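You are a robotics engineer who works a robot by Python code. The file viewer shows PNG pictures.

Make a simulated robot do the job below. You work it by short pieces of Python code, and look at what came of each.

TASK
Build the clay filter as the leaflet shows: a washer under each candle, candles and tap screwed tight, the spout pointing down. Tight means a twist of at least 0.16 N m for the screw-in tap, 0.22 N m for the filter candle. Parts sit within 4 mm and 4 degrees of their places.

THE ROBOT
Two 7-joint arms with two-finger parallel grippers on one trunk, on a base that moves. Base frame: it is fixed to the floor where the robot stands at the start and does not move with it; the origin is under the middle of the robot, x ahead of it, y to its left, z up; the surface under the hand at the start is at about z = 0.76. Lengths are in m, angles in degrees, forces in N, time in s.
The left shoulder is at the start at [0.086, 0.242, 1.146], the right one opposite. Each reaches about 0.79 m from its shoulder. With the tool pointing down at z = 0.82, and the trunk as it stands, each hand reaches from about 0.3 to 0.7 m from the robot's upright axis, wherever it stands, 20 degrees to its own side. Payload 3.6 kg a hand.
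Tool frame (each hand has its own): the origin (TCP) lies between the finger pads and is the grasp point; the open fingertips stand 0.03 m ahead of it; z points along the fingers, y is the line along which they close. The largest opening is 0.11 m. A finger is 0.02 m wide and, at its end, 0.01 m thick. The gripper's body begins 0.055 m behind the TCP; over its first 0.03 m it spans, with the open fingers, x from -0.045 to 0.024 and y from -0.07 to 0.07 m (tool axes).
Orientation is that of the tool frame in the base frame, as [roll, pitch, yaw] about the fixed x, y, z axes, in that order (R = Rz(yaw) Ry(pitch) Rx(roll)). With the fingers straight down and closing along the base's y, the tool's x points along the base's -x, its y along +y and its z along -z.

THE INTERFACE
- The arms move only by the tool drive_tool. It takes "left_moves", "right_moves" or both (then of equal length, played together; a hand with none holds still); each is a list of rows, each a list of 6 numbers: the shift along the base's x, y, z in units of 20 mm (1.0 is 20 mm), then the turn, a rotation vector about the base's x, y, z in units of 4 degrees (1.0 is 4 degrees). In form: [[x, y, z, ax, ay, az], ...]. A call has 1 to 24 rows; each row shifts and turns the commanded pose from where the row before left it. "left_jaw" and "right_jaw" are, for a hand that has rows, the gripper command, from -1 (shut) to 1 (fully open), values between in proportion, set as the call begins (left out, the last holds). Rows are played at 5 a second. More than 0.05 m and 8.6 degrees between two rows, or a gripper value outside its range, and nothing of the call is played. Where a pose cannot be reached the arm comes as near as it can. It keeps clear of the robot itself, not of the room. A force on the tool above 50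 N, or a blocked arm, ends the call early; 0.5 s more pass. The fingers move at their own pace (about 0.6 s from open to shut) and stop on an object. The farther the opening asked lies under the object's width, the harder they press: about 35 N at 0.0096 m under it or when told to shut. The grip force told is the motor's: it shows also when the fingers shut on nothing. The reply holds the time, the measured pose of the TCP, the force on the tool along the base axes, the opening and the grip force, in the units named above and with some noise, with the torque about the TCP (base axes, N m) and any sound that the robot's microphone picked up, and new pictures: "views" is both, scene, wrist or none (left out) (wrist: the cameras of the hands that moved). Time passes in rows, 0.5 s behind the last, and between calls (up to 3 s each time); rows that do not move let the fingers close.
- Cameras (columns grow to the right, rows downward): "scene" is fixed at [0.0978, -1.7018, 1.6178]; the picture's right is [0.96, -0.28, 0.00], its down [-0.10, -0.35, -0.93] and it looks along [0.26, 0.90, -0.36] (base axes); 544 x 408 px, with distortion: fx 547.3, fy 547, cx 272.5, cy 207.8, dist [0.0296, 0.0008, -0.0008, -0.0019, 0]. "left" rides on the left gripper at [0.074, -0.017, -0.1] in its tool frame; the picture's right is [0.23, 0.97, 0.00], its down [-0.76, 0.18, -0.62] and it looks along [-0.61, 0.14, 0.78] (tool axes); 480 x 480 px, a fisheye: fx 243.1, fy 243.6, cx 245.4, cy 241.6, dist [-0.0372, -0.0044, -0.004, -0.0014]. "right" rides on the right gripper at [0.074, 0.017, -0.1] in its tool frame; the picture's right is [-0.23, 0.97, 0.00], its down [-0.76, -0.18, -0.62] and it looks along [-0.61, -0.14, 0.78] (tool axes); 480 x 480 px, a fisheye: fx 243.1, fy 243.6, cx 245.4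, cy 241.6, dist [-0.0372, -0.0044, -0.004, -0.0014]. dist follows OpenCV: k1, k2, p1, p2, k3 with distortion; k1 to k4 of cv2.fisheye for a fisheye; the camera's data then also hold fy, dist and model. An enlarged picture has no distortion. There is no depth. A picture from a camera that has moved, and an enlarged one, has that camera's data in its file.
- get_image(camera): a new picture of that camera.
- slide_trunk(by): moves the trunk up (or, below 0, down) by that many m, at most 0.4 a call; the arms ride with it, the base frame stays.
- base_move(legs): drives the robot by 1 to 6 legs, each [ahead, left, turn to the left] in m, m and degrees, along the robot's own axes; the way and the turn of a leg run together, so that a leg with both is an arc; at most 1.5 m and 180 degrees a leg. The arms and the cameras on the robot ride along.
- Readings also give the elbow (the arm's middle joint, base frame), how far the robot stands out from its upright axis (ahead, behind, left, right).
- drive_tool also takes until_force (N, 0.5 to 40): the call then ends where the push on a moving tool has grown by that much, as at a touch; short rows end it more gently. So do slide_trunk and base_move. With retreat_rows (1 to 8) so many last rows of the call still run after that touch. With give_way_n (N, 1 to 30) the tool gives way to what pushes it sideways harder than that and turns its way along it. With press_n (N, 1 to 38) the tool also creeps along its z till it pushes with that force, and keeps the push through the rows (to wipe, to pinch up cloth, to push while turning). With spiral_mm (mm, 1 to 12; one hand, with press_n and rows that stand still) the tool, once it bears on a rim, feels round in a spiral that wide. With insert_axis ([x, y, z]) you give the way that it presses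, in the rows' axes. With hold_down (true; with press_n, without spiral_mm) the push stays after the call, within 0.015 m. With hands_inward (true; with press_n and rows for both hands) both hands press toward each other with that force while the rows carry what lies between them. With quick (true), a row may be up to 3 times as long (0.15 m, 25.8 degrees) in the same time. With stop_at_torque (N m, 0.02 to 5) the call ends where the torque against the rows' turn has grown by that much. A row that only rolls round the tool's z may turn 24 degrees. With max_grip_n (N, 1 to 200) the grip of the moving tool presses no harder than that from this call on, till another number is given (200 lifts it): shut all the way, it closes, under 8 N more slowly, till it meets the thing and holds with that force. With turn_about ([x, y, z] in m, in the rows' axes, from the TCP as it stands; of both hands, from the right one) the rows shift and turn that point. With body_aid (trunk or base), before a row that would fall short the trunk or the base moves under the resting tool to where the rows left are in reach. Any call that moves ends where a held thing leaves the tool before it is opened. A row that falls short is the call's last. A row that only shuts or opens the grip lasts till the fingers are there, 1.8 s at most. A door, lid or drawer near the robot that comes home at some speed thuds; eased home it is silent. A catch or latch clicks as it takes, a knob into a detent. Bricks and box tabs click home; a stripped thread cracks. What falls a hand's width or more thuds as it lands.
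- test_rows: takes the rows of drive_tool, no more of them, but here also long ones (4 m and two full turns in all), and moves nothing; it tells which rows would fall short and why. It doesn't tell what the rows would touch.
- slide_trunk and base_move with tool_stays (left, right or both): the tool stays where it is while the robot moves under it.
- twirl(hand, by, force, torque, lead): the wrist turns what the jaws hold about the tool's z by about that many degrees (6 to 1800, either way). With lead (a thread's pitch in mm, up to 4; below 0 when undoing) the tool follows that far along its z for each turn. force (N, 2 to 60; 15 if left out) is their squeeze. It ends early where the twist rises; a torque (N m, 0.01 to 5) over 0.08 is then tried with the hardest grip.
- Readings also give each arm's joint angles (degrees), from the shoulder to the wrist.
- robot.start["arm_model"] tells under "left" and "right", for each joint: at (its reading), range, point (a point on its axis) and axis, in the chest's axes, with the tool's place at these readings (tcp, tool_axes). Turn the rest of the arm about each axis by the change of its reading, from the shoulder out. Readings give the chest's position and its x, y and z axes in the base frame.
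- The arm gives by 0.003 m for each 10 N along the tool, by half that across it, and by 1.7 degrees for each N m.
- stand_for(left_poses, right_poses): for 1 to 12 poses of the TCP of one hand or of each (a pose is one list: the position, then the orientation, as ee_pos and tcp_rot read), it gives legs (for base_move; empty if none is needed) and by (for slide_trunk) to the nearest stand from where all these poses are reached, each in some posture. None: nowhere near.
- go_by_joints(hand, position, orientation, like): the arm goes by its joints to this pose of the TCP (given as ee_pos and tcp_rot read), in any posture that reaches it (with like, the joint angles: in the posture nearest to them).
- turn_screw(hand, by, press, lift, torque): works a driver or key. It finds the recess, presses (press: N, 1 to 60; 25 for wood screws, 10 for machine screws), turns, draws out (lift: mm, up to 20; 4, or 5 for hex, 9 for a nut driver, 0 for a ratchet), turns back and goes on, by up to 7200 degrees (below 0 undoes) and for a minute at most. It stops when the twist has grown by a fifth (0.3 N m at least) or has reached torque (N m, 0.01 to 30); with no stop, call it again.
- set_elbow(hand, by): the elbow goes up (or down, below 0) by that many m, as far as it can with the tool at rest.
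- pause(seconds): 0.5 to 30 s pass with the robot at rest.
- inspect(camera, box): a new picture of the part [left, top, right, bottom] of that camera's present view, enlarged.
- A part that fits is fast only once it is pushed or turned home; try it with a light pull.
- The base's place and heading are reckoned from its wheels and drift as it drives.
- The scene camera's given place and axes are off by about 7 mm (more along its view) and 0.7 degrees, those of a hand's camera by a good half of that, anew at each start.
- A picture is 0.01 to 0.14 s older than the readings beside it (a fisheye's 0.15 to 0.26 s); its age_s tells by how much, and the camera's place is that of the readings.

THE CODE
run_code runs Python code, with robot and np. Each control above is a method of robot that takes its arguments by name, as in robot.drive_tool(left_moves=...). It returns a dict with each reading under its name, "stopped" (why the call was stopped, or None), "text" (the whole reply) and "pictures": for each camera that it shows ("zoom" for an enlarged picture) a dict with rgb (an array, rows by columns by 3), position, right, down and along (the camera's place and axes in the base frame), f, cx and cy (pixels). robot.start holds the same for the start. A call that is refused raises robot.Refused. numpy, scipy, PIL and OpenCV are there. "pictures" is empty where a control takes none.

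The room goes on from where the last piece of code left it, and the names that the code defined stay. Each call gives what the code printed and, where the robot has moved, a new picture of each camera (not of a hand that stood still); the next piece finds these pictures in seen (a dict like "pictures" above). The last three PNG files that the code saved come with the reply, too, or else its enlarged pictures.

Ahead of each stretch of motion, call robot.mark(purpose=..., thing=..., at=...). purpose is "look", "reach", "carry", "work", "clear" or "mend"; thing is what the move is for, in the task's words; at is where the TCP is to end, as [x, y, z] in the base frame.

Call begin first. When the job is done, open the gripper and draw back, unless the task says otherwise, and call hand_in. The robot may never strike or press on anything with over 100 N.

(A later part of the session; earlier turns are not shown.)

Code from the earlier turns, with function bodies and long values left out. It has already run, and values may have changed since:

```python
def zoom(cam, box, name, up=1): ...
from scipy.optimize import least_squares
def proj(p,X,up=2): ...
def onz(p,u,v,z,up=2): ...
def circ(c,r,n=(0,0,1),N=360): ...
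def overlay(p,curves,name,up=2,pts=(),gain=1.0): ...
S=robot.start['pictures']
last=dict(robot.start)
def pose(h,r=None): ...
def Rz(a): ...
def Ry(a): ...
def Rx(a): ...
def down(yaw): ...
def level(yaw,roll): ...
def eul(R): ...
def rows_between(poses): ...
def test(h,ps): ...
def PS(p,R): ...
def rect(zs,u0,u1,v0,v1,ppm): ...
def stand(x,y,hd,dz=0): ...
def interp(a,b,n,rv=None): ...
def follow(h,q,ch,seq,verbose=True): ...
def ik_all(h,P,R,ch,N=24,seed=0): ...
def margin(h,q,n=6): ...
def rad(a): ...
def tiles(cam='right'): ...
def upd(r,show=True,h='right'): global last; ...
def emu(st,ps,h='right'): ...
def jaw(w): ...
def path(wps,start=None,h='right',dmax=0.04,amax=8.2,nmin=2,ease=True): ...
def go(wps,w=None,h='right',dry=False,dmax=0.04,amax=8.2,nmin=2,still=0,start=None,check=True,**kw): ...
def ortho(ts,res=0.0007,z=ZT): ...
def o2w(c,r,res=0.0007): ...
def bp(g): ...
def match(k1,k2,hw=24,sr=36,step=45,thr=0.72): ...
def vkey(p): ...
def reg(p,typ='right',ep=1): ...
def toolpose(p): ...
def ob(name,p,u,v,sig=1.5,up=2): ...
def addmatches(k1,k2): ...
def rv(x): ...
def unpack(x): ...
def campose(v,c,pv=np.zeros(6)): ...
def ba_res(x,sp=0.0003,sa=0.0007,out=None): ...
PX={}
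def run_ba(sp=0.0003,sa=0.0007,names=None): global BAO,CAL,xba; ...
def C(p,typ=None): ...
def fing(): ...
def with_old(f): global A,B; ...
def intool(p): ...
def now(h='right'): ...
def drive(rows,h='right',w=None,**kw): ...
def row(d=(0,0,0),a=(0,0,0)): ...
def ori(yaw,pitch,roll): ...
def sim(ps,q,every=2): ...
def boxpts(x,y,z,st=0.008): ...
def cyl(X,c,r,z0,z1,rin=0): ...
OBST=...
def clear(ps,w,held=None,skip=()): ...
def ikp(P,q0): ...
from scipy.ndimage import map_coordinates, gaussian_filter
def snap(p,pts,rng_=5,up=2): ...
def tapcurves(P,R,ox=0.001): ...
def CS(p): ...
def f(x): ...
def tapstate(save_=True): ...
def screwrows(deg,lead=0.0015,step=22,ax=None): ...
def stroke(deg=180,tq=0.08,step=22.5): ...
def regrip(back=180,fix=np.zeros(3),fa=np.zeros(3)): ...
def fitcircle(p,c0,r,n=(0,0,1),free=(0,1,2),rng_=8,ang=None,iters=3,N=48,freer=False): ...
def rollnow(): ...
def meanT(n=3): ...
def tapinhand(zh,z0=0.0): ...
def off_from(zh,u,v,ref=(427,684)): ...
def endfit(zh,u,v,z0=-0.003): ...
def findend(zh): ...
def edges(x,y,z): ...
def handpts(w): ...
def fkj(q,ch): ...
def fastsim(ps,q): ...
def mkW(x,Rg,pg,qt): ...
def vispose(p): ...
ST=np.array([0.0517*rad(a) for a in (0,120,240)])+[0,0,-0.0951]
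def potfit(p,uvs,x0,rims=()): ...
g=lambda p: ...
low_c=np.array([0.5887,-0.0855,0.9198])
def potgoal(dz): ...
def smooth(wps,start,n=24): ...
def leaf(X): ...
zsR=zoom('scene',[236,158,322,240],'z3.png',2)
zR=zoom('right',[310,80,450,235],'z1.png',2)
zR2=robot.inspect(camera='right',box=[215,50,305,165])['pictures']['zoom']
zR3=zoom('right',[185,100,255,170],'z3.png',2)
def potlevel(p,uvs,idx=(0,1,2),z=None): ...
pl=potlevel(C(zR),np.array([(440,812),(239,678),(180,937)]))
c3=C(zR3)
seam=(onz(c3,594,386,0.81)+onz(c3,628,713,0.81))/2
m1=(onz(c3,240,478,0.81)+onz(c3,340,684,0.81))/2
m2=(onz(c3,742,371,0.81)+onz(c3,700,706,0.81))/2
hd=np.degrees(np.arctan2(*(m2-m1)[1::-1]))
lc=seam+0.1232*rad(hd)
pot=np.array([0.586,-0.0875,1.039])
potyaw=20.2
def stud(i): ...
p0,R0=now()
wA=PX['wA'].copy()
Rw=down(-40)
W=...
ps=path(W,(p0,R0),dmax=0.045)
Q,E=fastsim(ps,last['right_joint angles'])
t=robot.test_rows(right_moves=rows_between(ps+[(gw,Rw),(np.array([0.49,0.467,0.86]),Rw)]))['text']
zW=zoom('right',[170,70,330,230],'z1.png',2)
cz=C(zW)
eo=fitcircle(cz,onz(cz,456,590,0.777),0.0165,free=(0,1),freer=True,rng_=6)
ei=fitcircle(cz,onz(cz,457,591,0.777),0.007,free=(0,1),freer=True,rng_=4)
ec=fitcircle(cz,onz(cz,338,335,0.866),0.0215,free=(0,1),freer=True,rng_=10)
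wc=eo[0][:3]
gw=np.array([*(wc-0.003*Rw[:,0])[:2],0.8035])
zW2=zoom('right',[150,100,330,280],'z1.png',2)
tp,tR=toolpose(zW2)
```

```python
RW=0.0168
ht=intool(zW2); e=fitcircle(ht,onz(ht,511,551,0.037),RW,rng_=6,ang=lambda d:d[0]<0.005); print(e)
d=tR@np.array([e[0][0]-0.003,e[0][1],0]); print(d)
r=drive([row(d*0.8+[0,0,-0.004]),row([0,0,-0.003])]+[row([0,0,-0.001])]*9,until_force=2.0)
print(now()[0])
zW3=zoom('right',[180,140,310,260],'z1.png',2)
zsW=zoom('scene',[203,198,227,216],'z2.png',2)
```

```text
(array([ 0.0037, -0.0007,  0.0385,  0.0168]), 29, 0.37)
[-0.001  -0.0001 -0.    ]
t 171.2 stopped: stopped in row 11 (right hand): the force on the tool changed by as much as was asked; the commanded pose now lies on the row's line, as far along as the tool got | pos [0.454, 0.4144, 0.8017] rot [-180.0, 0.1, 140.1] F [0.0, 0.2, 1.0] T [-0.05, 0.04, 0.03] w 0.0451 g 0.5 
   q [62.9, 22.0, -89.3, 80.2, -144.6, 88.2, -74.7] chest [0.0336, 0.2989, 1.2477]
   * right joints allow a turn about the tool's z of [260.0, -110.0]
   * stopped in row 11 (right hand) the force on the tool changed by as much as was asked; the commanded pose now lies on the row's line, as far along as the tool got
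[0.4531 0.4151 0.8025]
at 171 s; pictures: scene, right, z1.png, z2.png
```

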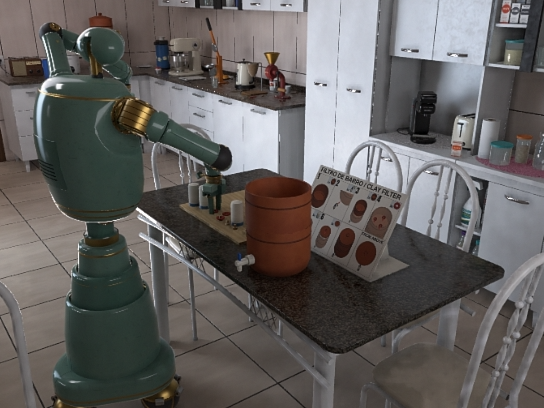

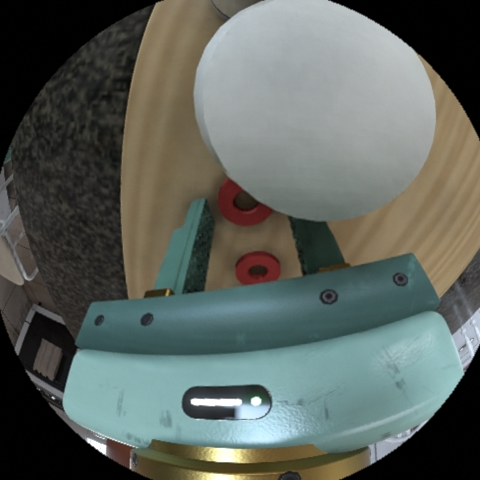

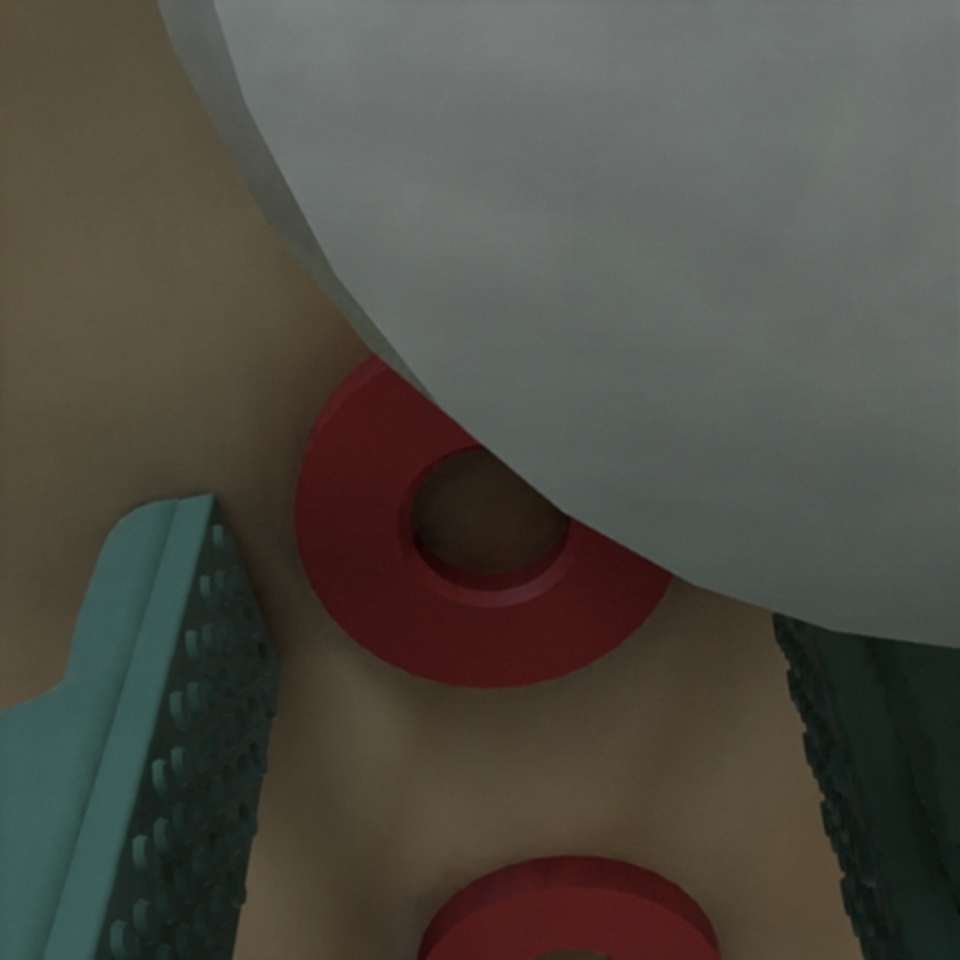

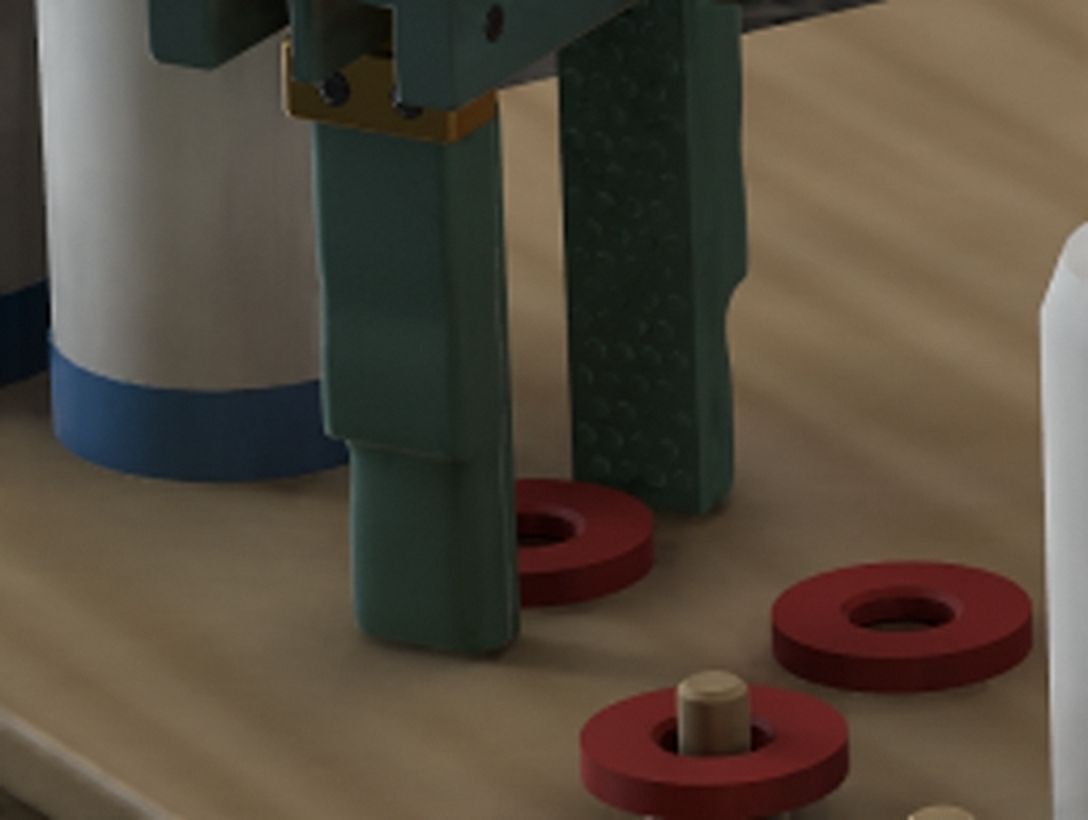

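```python
r=drive([row([0,0,0.0005])]+[row()]*5,w=0,max_grip_n=12)
assert 0.029<r['right_grip_width']<0.036
robot.mark(purpose='carry',thing='washer',at=(stud(1)+[0,0,0.017]).tolist())
r=drive([row([0,0,0.008]),row([0.001,-0.001,0.022]),row([0.002,-0.003,0.035]),row([0.003,-0.012,0.035])])
def washer_in_hand(nm='z1.png'):
    z=robot.inspect(camera='right',box=[200,160,290,245])['pictures']['zoom']; ht=intool(z)
    im=z['rgb'].astype(float); m=((im[...,0]>1.9*im[...,1])&(im[...,0]>1.7*im[...,2])&(im[...,2]>0.85*im[...,1])).astype(np.uint8)
    e=fitcircle(ht,[0.003,0,0.0255],RW,rng_=22,ang=lambda d:d[0]<0.004,iters=5); h=fitcircle(ht,e[0][:3],0.0074,free=(0,1),rng_=6,freer=True)
    overlay(ht,[circ(e[0][:3],RW),circ(e[0][:3]+[0,0,0.0045],RW),circ(h[0][:3],h[0][3])],nm,gain=1.5); print('washer',e,h); return e[0][:3]
wh=washer_in_hand()
p0,R0=now(); u,v=proj(CS(S['scene']),p0+[0,0,-0.02],1)[0]; z=zoom('scene',[u-12,v-9,u+12,v+9],'z2.png',2)
```

```text
t 173.6 stopped: None | pos [0.4528, 0.4142, 0.8035] rot [-179.9, 0.4, 140.2] F [0.6, -0.8, 0.0] T [-0.03, -0.04, 0.01] w 0.0318 g 10.4 
   q [63.1, 22.0, -89.5, 80.4, -144.8, 88.4, -74.6] chest [0.0339, 0.299, 1.2477]
   * left_mean force [0.01, -0.07, -0.13]
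   * right_mean force [-0.31, 0.23, -0.13]
   * right joints allow a turn about the tool's z of [260.0, -110.0]
t 174.9 stopped: None | pos [0.4606, 0.3974, 0.9026] rot [179.8, 0.4, 140.1] F [-0.8, -0.3, -0.1] T [-0.03, -0.02, 0.01] w 0.0318 g 10.0 
   q [73.9, 29.9, -89.1, 96.0, -140.6, 99.0, -74.0] chest [0.0339, 0.2989, 1.2477]
   * right joints allow a turn about the tool's z of [260.0, -110.0]
washer (array([0.0042, 0.    , 0.0251, 0.0168]), 25, 0.55) (array([0.0047, 0.0002, 0.0251, 0.0069]), 43, 0.32)
at 175 s; pictures: scene, right, z1.png, z2.png
```

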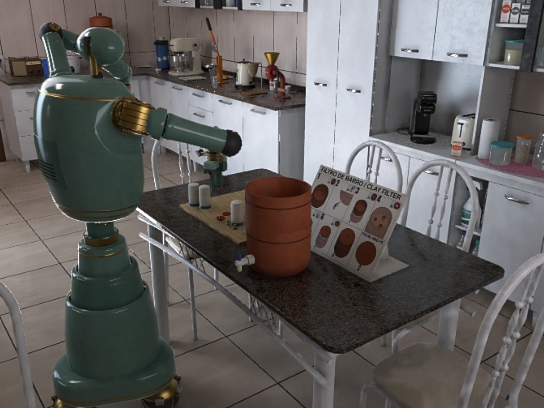

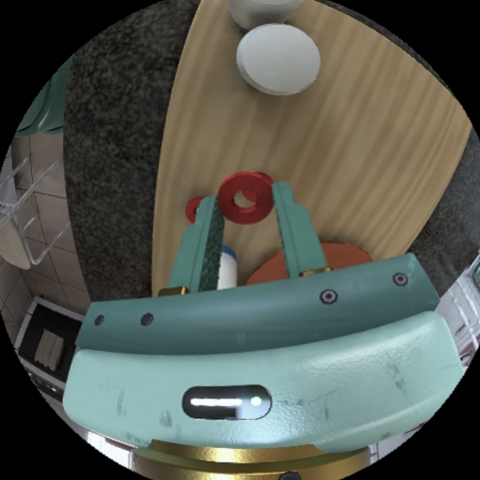

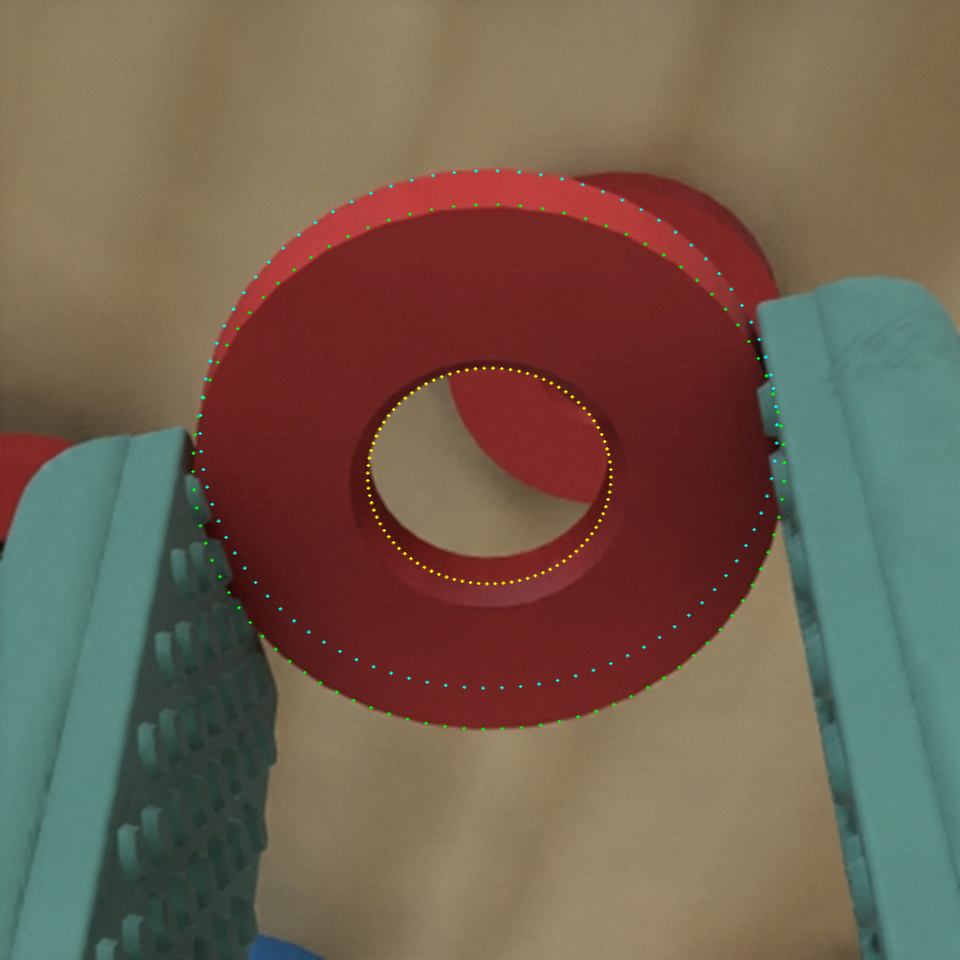

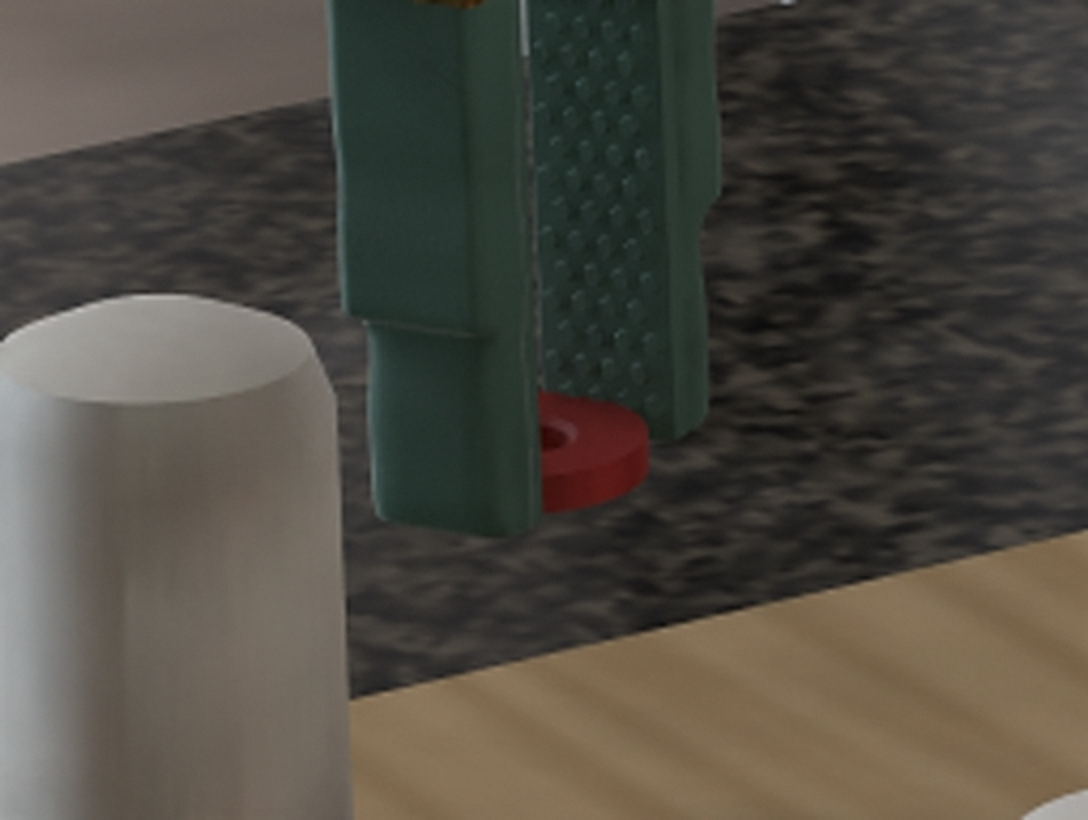

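```python
def wpts(wh): return np.vstack([circ(wh,RW,N=24),circ(wh+[0,0,0.0055],RW,N=24)])
def over(i,R,off,z): return np.array([*(stud(i)-R@[off[0],off[1],0])[:2],z])
Rs=down(-40); Pg=over(1,Rs,wh,1.03)
W=[(np.array([0.48,0.26,1.03]),Rs),(np.array([0.51,0.09,1.1]),Rs),(Pg+[-0.003,0.012,0.065],Rs),(Pg,Rs)]
ps=path(W,(p0,R0)); clear(ps,0.032,wpts(wh)); clear([(Pg-[0,0,0.07],Rs)],0.042); Q,E=fastsim(ps,last['right_joint angles']); print(len(ps)-1,Q[::3].round(0))
r=go(W,start=(p0,R0),still=1)
zT=zoom('right',[170,110,345,285],'z1.png',2); tp,tR=toolpose(zT); print(tp-Pg,eul(tR))
print(proj(C(zT),np.array([stud(i) for i in range(3)])))
```

```text
clearance mm {'table': (np.float64(109.1), 0), 'low': (np.float64(79.4), 16), 'upp': (np.float64(27.9), 13), 'c1': (np.float64(81.6), 2), 'c2': (np.float64(28.6), 0), 'c3': (np.float64(97.9), 0), 'tap': (np.float64(157.1), 16), 'leaf': (np.float64(245.0), 16)}
clearance mm {'table': (np.float64(168.5), 0), 'low': (np.float64(10.0), 0), 'upp': (np.float64(10.3), 0), 'c1': (np.float64(274.5), 0), 'c2': (np.float64(439.3), 0), 'c3': (np.float64(505.4), 0), 'tap': (np.float64(87.3), 0), 'leaf': (np.float64(206.3), 0)}
16 [[  74.   30.  -89.   96. -141.   99.  -74.]
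 [  81.   44.  -87.  111. -136.  106.  -77.]
 [  89.   62.  -84.  121. -129.  111.  -88.]
 [  96.   81.  -83.  123. -126.  118. -108.]
 [  97.   96.  -83.  114. -128.  121. -134.]
 [  95.  101.  -90.  105. -125.  109. -142.]]
t 178.6 stopped: None | pos [0.5487, -0.0562, 1.0313] rot [180.0, -0.1, 140.2] F [-0.1, -0.7, 0.6] T [-0.01, -0.01, 0.03] w 0.032 g 10.1 
   q [91.9, 101.1, -91.4, 105.6, -122.5, 102.5, -138.5] chest [0.0338, 0.2987, 1.2481]
   * right joints allow a turn about the tool's z of [330.0, -30.0]
[0.0006 0.0009 0.0024] [179.8804  -0.1843 140.1182]
[[696.0233 682.1444]
 [399.2698 372.0187]
 [282.7457 759.2584]]
at 179 s; pictures: scene, right, z1.png
```

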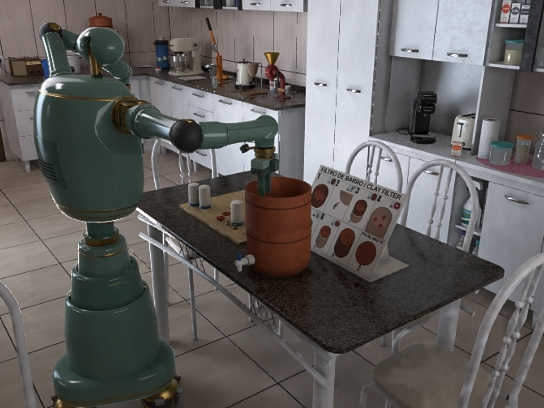

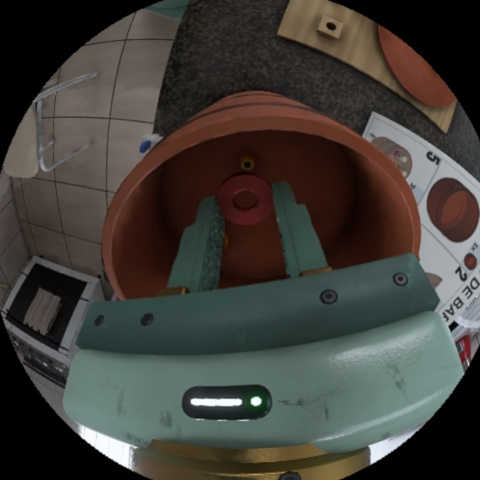

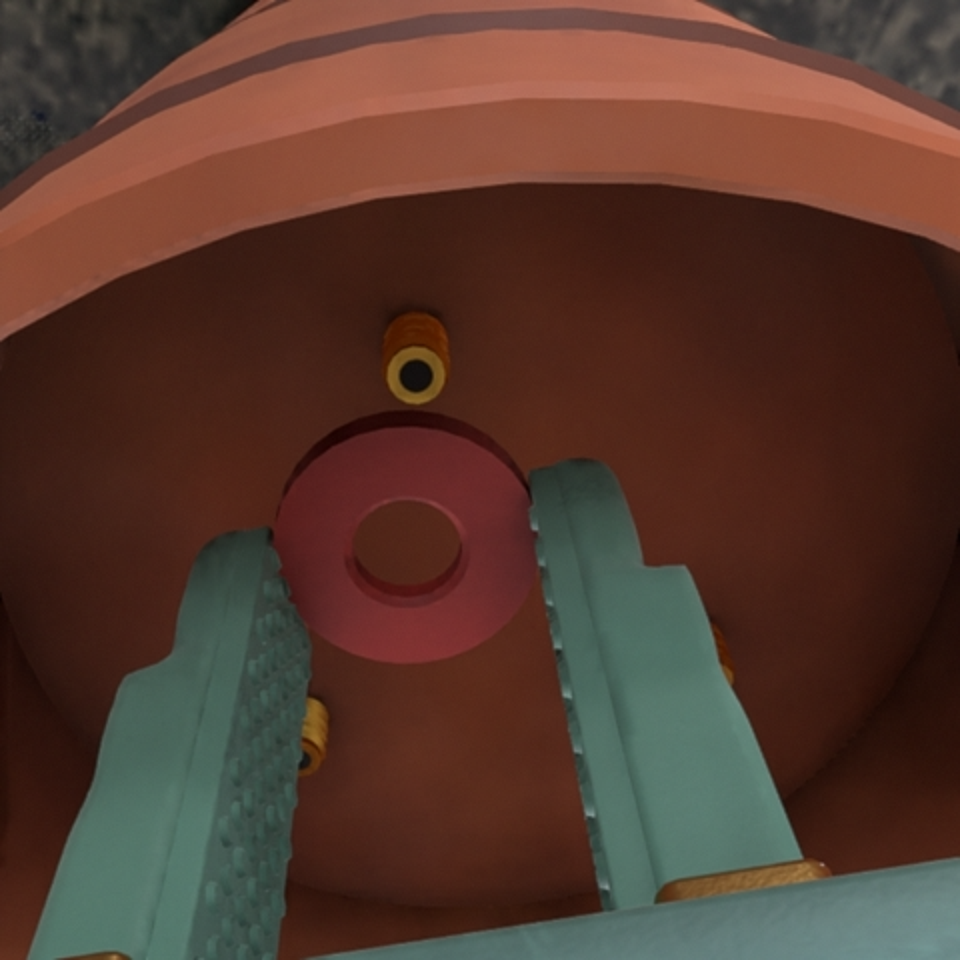

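```python
def findstud(z,X,rad_px=45):
    """centre of the dark bore on a stud top, near the predicted place"""
    u,v=proj(C(z),X,1)[0]; im=z['rgb'].astype(float); best=None
    uv=proj(C(z),circ(X,0.004,N=17)[:-1],1)-[u,v]; ui=proj(C(z),circ(X,0.0017,N=9)[:-1],1)-[u,v]
    yb=gaussian_filter(im[...,0]*0.3+im[...,1]*0.7-im[...,2],0.7)
    U,Vv=np.meshgrid(np.arange(-rad_px/2,rad_px/2,0.25)+u,np.arange(-rad_px/2,rad_px/2,0.25)+v)
    sc=np.mean([np.log(np.maximum(map_coordinates(yb,[Vv+b,U+a],order=1),0)+8) for a,b in uv],0)-np.mean([np.log(np.maximum(map_coordinates(yb,[Vv+b,U+a],order=1),0)+8) for a,b in ui],0)
    k=np.unravel_index(sc.argmax(),sc.shape); return (U[k]+.5)*2-.5,(Vv[k]+.5)*2-.5,round(sc[k],2)
def rimfit():
    f_=robot.get_image(camera='right')['pictures']['right']; c=C(f_); tp,tR=toolpose(f_)
    def ok(d):
        u,v=proj(c,pot+d,1)[0]; return v<298-(u-100)*0.165-8
    return fitcircle(c,pot,0.1008,rng_=7,ang=ok,N=96)
r=upd(robot.pause(seconds=0.5))
zT2=zoom('right',[215,130,285,200],'z1.png',2); tp,tR=toolpose(zT2); print(tp-Pg,eul(tR))
print(findstud(zT,stud(1))); u,v,sc=findstud(zT2,stud(1),130); print(u,v,sc)
print(rimfit(),pot)
print(onz(C(zT2),u,v,0.944)-stud(1), onz(C(zT),303,762,0.944)-stud(2))
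zsT=robot.inspect(camera='scene',box=[236,150,322,232])['pictures']['zoom']
overlay(CS(zsT),[circ(pot,0.1012)]+[tp+g_@tR.T for g_ in [edges((-.023,.023),(-.053,.053),(-.0565,-.076))]],'z2.png')
```

```text
t 179.1 stopped: None | pos [0.5486, -0.0561, 1.0316] rot [179.9, -0.1, 140.2] F [0.4, -0.2, 0.0] T [-0.01, -0.01, 0.0] w 0.032 g 10.1 
   q [91.9, 101.2, -91.4, 105.6, -122.5, 102.5, -138.5] chest [0.0338, 0.2987, 1.2481]
   * left_mean force [0.19, 0.04, -0.24]
   * right_mean force [0.01, 0.07, -0.07]
[0.0005 0.001  0.0026] [179.8284  -0.1564 140.1098]
(np.float64(416.26984098018215), np.float64(376.01870919684615), np.float64(1.94))
439.745978476952 516.2401071937156 2.3
(array([ 0.5884, -0.0873,  1.0355,  0.1008]), 38, 0.28) [ 0.586  -0.0875  1.039 ]
[0.0025 0.0008 0.0001] [0.0039 0.0021 0.0001]
at 179 s; pictures: scene, z1.png, z2.png
```

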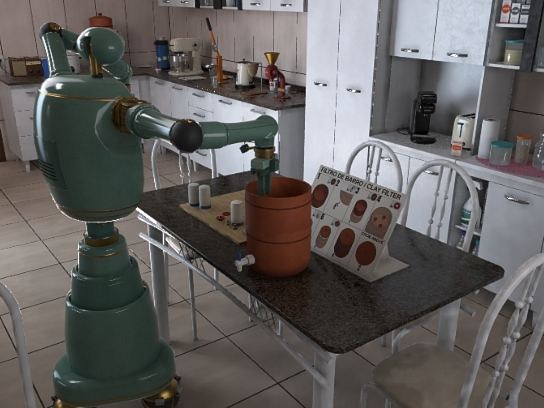

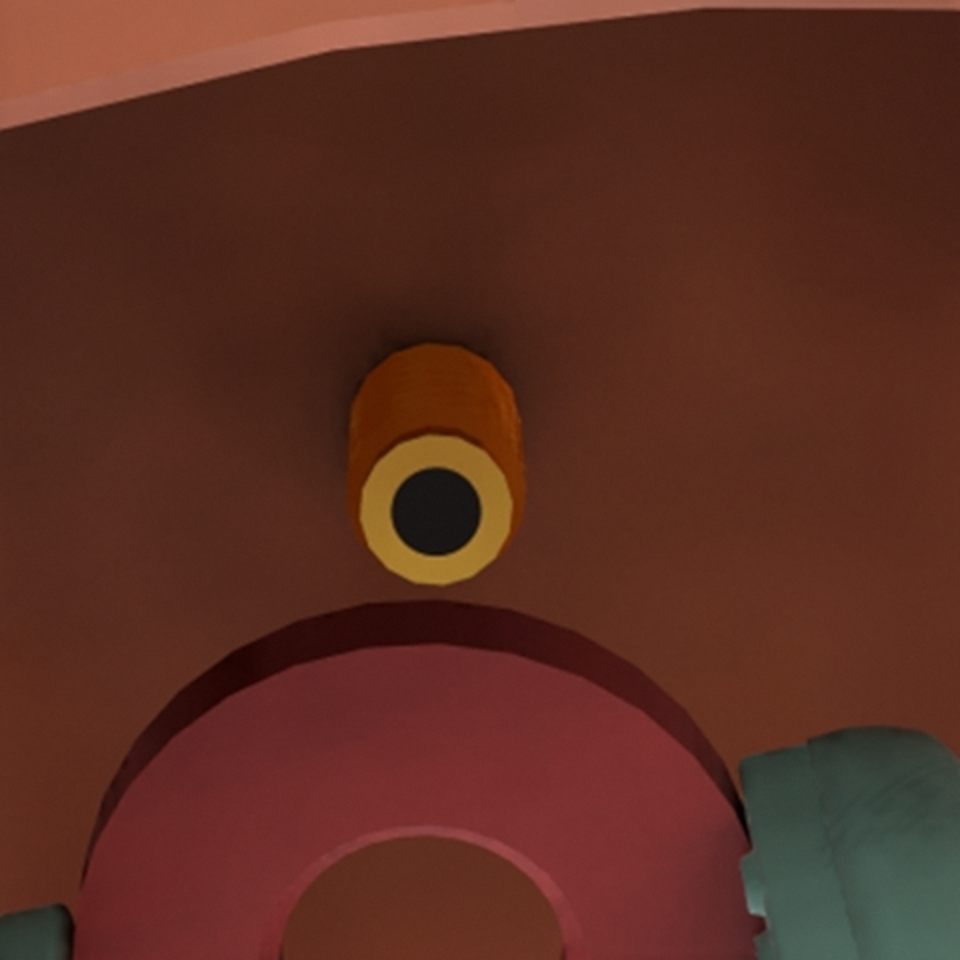

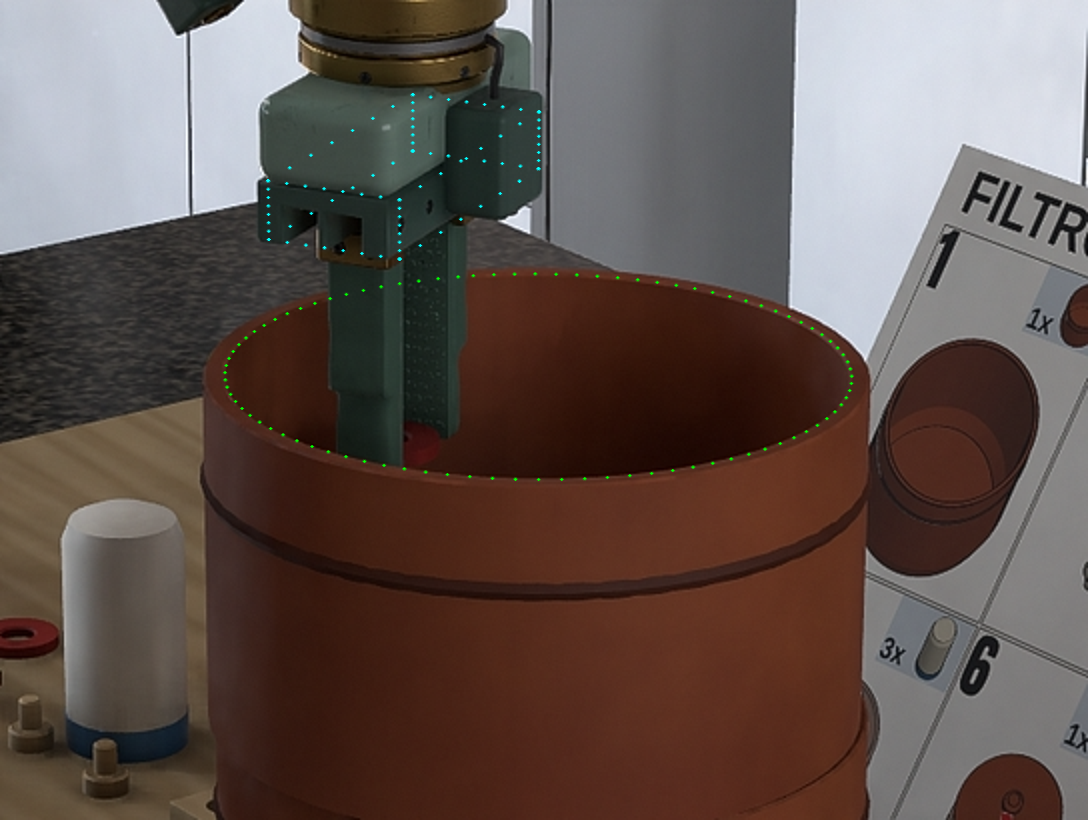

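```python
def rimfit(c0=None,free=(0,1,2),show=None):
    f_=robot.get_image(camera='right')['pictures']['right']; c=C(f_); c0=pot-[0,0,0.002] if c0 is None else c0
    def ok(d):
        u,v=proj(c,c0+d,1)[0]; return v<298-(u-100)*0.165-8 and np.hypot(u-245,v-242)<235
    e=fitcircle(c,c0,0.1003,free=free,rng_=12,ang=ok,N=96,iters=5)
    if show: overlay(c,[circ(e[0][:3],0.1003)]+[(e[0][:3]+[0,0,0.002]+Rz(potyaw)@ST[i])[None] for i in range(3)],show,gain=1.3)
    return e
e0=rimfit(); print(e0)
sx=onz(C(zT2),436,511,e0[0][2]+0.0015-0.0951); print(sx,sx-e0[0][:3])
srel=sx-e0[0][:3]
Pg=np.array([*(sx-Rs@[wh[0],wh[1],0])[:2],sx[2]+0.0305+0.011])
r=go([(Pg+[0,0,0.025],Rs),(Pg,Rs)],start=(tp,tR),dmax=0.02,still=1)
e1=rimfit(e0[0][:3],show='z1.png'); tp,tR=now(); print(e1,tp-Pg)
print('stud - washer',(e1[0][:3]+srel-(tp+tR@wh))*1000)
zT3=zoom('right',[170,130,345,305],'z2.png',2)
```

```text
(array([ 0.588 , -0.0869,  1.036 ,  0.1003]), 40, 0.27)
[ 0.5488 -0.054   0.9424] [-0.0392  0.0329 -0.0936]
t 180.2 stopped: None | pos [0.5504, -0.057, 0.9837] rot [180.0, -0.1, 140.1] F [0.3, 0.0, 0.2] T [-0.02, 0.0, 0.02] w 0.032 g 10.1 
   q [88.7, 99.5, -97.6, 103.6, -118.9, 90.2, -133.4] chest [0.0338, 0.2986, 1.2481]
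   * right joints allow a turn about the tool's z of [310.0, -40.0]
(array([ 0.586 , -0.0869,  1.0344,  0.1003]), 21, 0.78) [-0.0016 -0.0011  0.0007]
stud - washer [ -0.3482   1.1355 -18.7068]
at 180 s; pictures: scene, right, z1.png, z2.png
```

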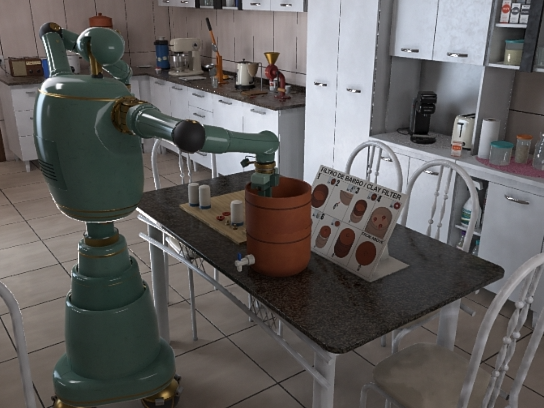

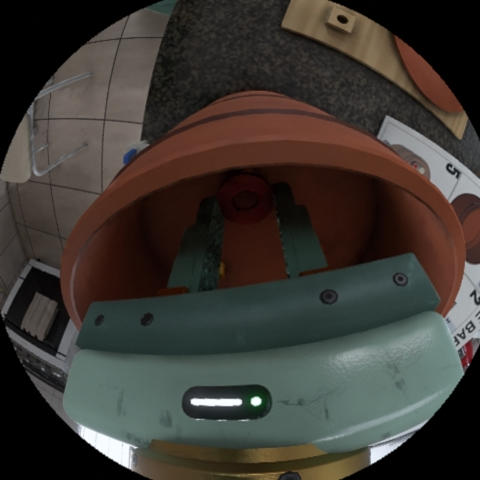

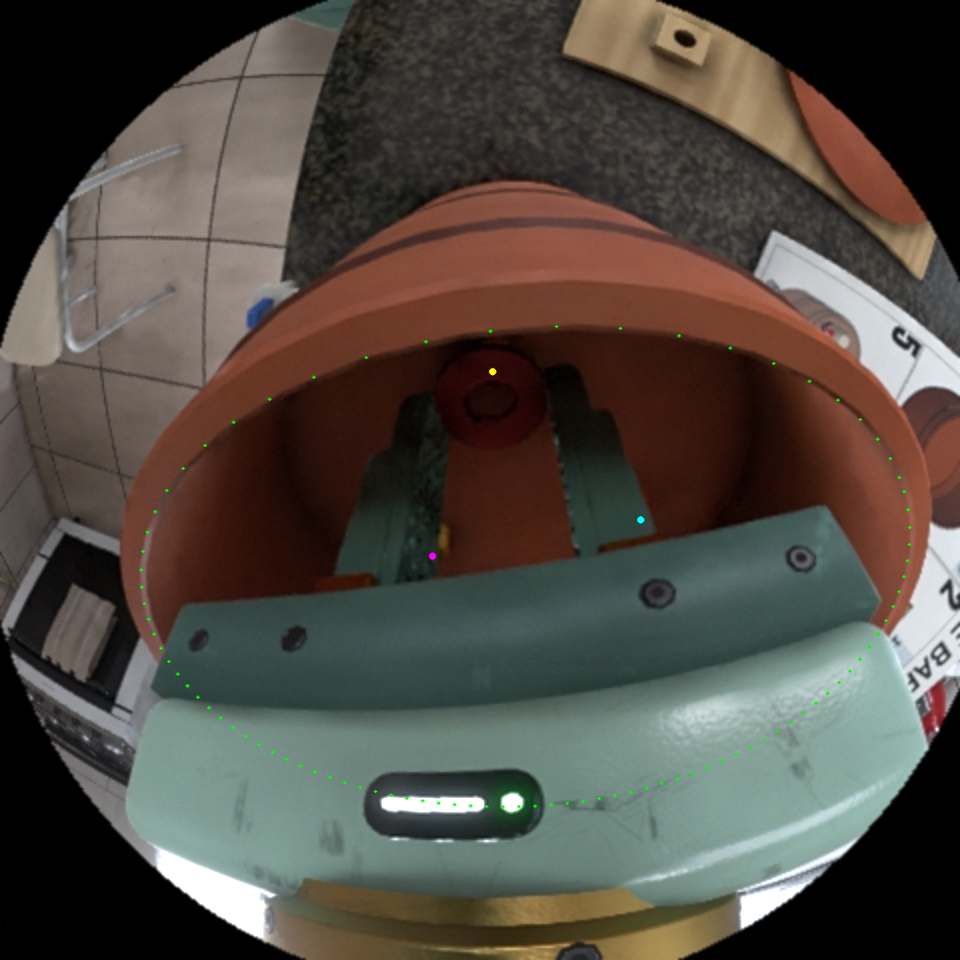

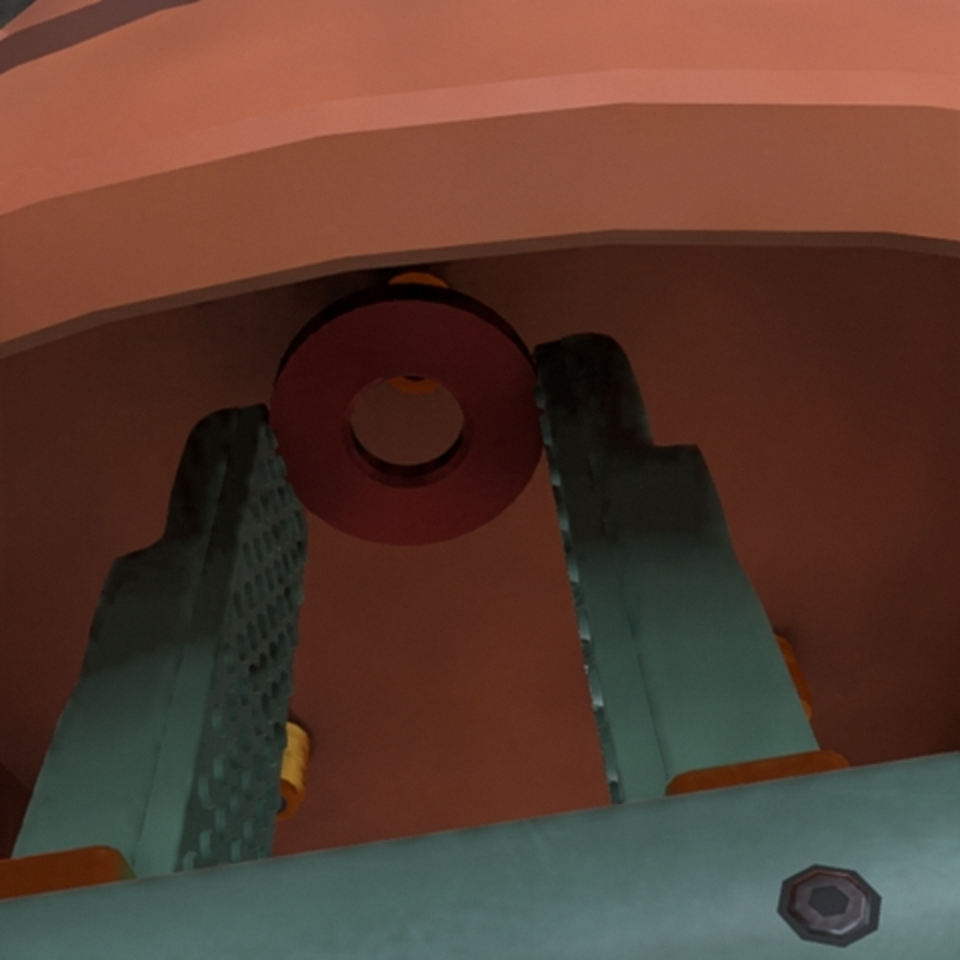

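```python
c=C(zT3); ed=onz(c,415,394,0.9418); dv=(c['position']-ed)*[1,1,0]; sc=ed+0.0052*dv/np.linalg.norm(dv)
d1=(sc-(tp+tR@wh))*[1,1,0]; d2=(e1[0][:3]+srel-(tp+tR@wh))*[1,1,0]; print(d1*1000,d2*1000)
d=0.7*d1+0.3*d2; assert np.linalg.norm(d)<0.003
r=drive([row(d+[0,0,-0.003]),row([0,0,-0.004])]+[row([0,0,-0.0015])]*17,until_force=2.0)
p1,R1=now(); print('sank',(p1-tp)*1000,p1)
zT4=zoom('right',[170,130,345,305],'z2.png',2)
zsT=zoom('scene',[236,150,322,232],'z1.png',2)
```

```text
[ 0.1716  1.3264 -0.    ] [-0.3482  1.1355 -0.    ]
t 183.8 stopped: stopped in row 16 (right hand): the force on the tool changed by as much as was asked; the commanded pose now lies on the row's line, as far along as the tool got | pos [0.5495, -0.0564, 0.9593] rot [179.9, -0.1, 140.1] F [-0.3, 0.4, -0.4] T [0.0, 0.02, 0.02] w 0.0312 g 10.0 
   q [86.6, 97.9, -100.4, 102.4, -117.2, 84.0, -130.5] chest [0.0336, 0.2987, 1.2481]
   * right joints allow a turn about the tool's z of [300.0, -40.0]
   * stopped in row 16 (right hand) the force on the tool changed by as much as was asked; the commanded pose now lies on the row's line, as far along as the tool got
sank [  0.2716   2.548  -25.7876] [ 0.5506 -0.0553  0.9588]
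at 184 s; pictures: scene, right, z2.png, z1.png
```

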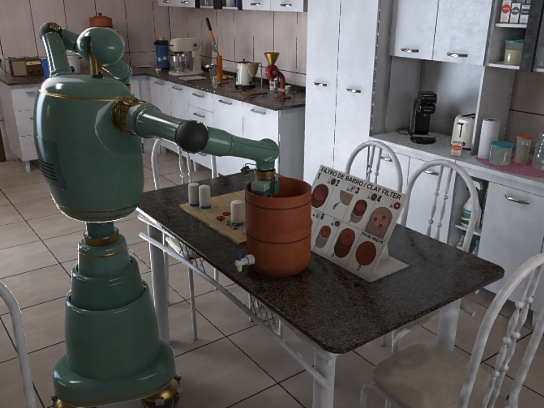

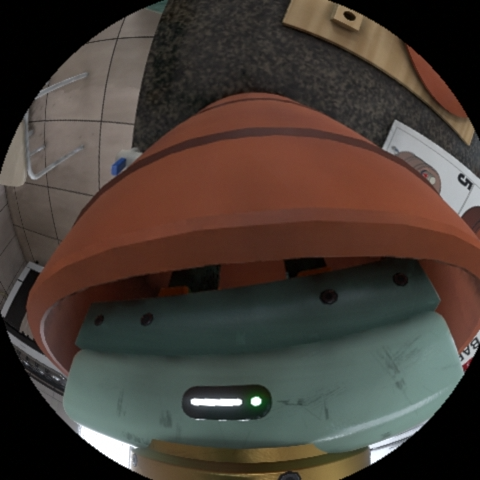

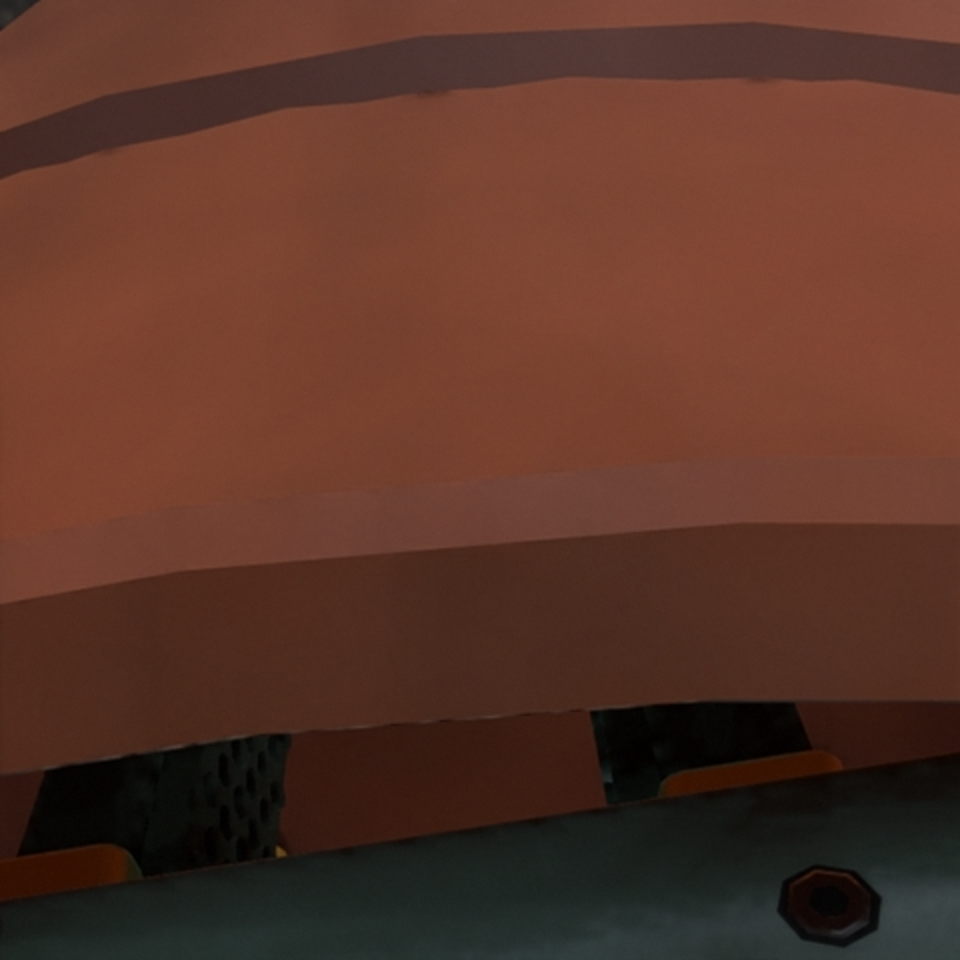

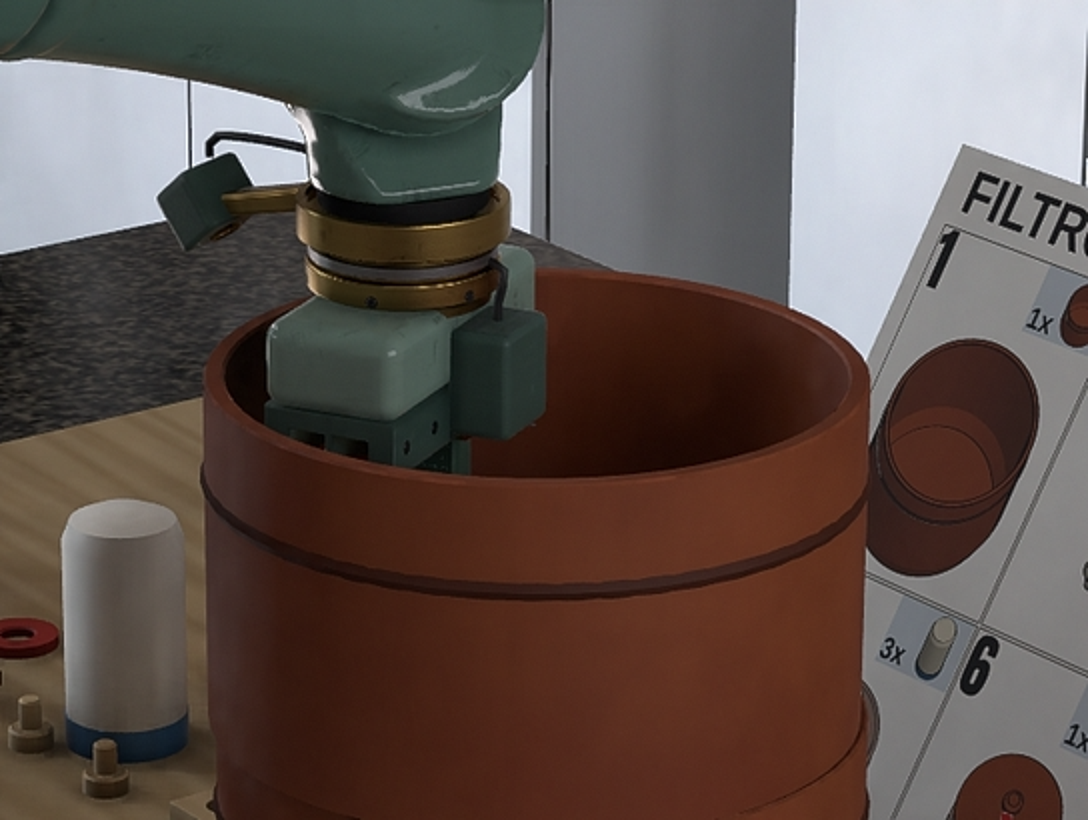

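```python
def release_and_rise(thing,w=0.045,dz=0.13):
    p1,R1=now(); robot.mark(purpose='clear',thing=thing,at=(p1+[0,0,dz]).tolist())
    return drive([row()]+[row([0,0,dz*f]) for f in (0.08,0.2,0.28,0.28,0.16)],w=w)
def zoom_at(X,half,name,cam='right',gain=1.0):
    f_=robot.get_image(camera=cam)['pictures'][cam]; u,v=proj(C(f_) if cam=='right' else CS(f_),X,1)[0]
    z=robot.inspect(camera=cam,box=[max(0,u-half),max(0,v-half),u+half,v+half])['pictures']['zoom']
    if name: overlay(z,[],name,gain=gain)
    return z
r=release_and_rise('washer')
zV=zoom_at(pot-[0,0,0.1],50,'z1.png',gain=1.3)
p0,R0=now(); Rw=down(-90); gw=np.array([*(PX['wB']-0.003*Rw[:,0])[:2],0.8025])
W=[(np.array([0.53,0.08,1.09]),down(-55)),(gw+[0.003,-0.06,0.16],down(-85)),(gw+[0,0,0.08],Rw),(gw+[0,0,0.02],Rw)]
ps=path(W,(p0,R0)); clear(ps,0.045)
robot.mark(purpose='reach',thing='washer',at=gw.tolist())
r=go(W,start=(p0,R0),still=1)
zW2=zoom_at(PX['wB'],45,None); tp,tR=toolpose(zW2); print(tp-gw,eul(tR))
def washer_near(z,X,nm='z2.png'):
    tp,tR=toolpose(z); ht=intool(z); x0=tR.T@(X-tp)
    e=fitcircle(ht,x0,RW,free=(0,1),rng_=50,ang=lambda d:d[0]<0.006,iters=5); e=fitcircle(ht,e[0][:3],RW,rng_=8,ang=lambda d:d[0]<0.004)
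    overlay(ht,[circ(e[0][:3],RW)],nm,gain=1.4); print('washer in tool',e,x0); return e[0][:3]
e=washer_near(zW2,PX['wB'])
```

```text
t 185.7 stopped: None | pos [0.5489, -0.0564, 1.0887] rot [179.8, -0.1, 140.1] F [0.0, 0.2, 0.2] T [0.02, 0.02, 0.0] w 0.0451 g 0.1 
   q [87.2, 101.2, -77.3, 105.4, -125.2, 114.9, -144.7] chest [0.0337, 0.2987, 1.2481]
   * right joints allow a turn about the tool's z of [320.0, -30.0]
clearance mm {'table': (np.float64(31.0), 16), 'low': (np.float64(138.3), 0), 'upp': (np.float64(20.6), 2), 'c1': (np.float64(38.5), 16), 'c2': (np.float64(38.8), 16), 'c3': (np.float64(102.1), 16), 'tap': (np.float64(215.1), 0), 'leaf': (np.float64(240.4), 6)}
t 189.3 stopped: None | pos [0.4943, 0.3695, 0.8203] rot [-179.5, 0.1, 89.8] F [-0.4, 0.3, -0.5] T [0.0, -0.02, -0.02] w 0.0451 g 0.1 
   q [61.8, 30.2, -83.3, 83.3, -144.7, 91.2, -33.1] chest [0.0337, 0.2989, 1.2482]
   * right joints allow a turn about the tool's z of [220.0, -150.0]
[ 0.0011 -0.0012  0.018 ] [-179.5991    0.0952   89.7957]
washer in tool (array([ 0.0054, -0.0009,  0.0437,  0.0168]), 27, 0.45) [ 0.0043 -0.0008  0.0435]
at 189 s; pictures: scene, right, z1.png, z2.png
```

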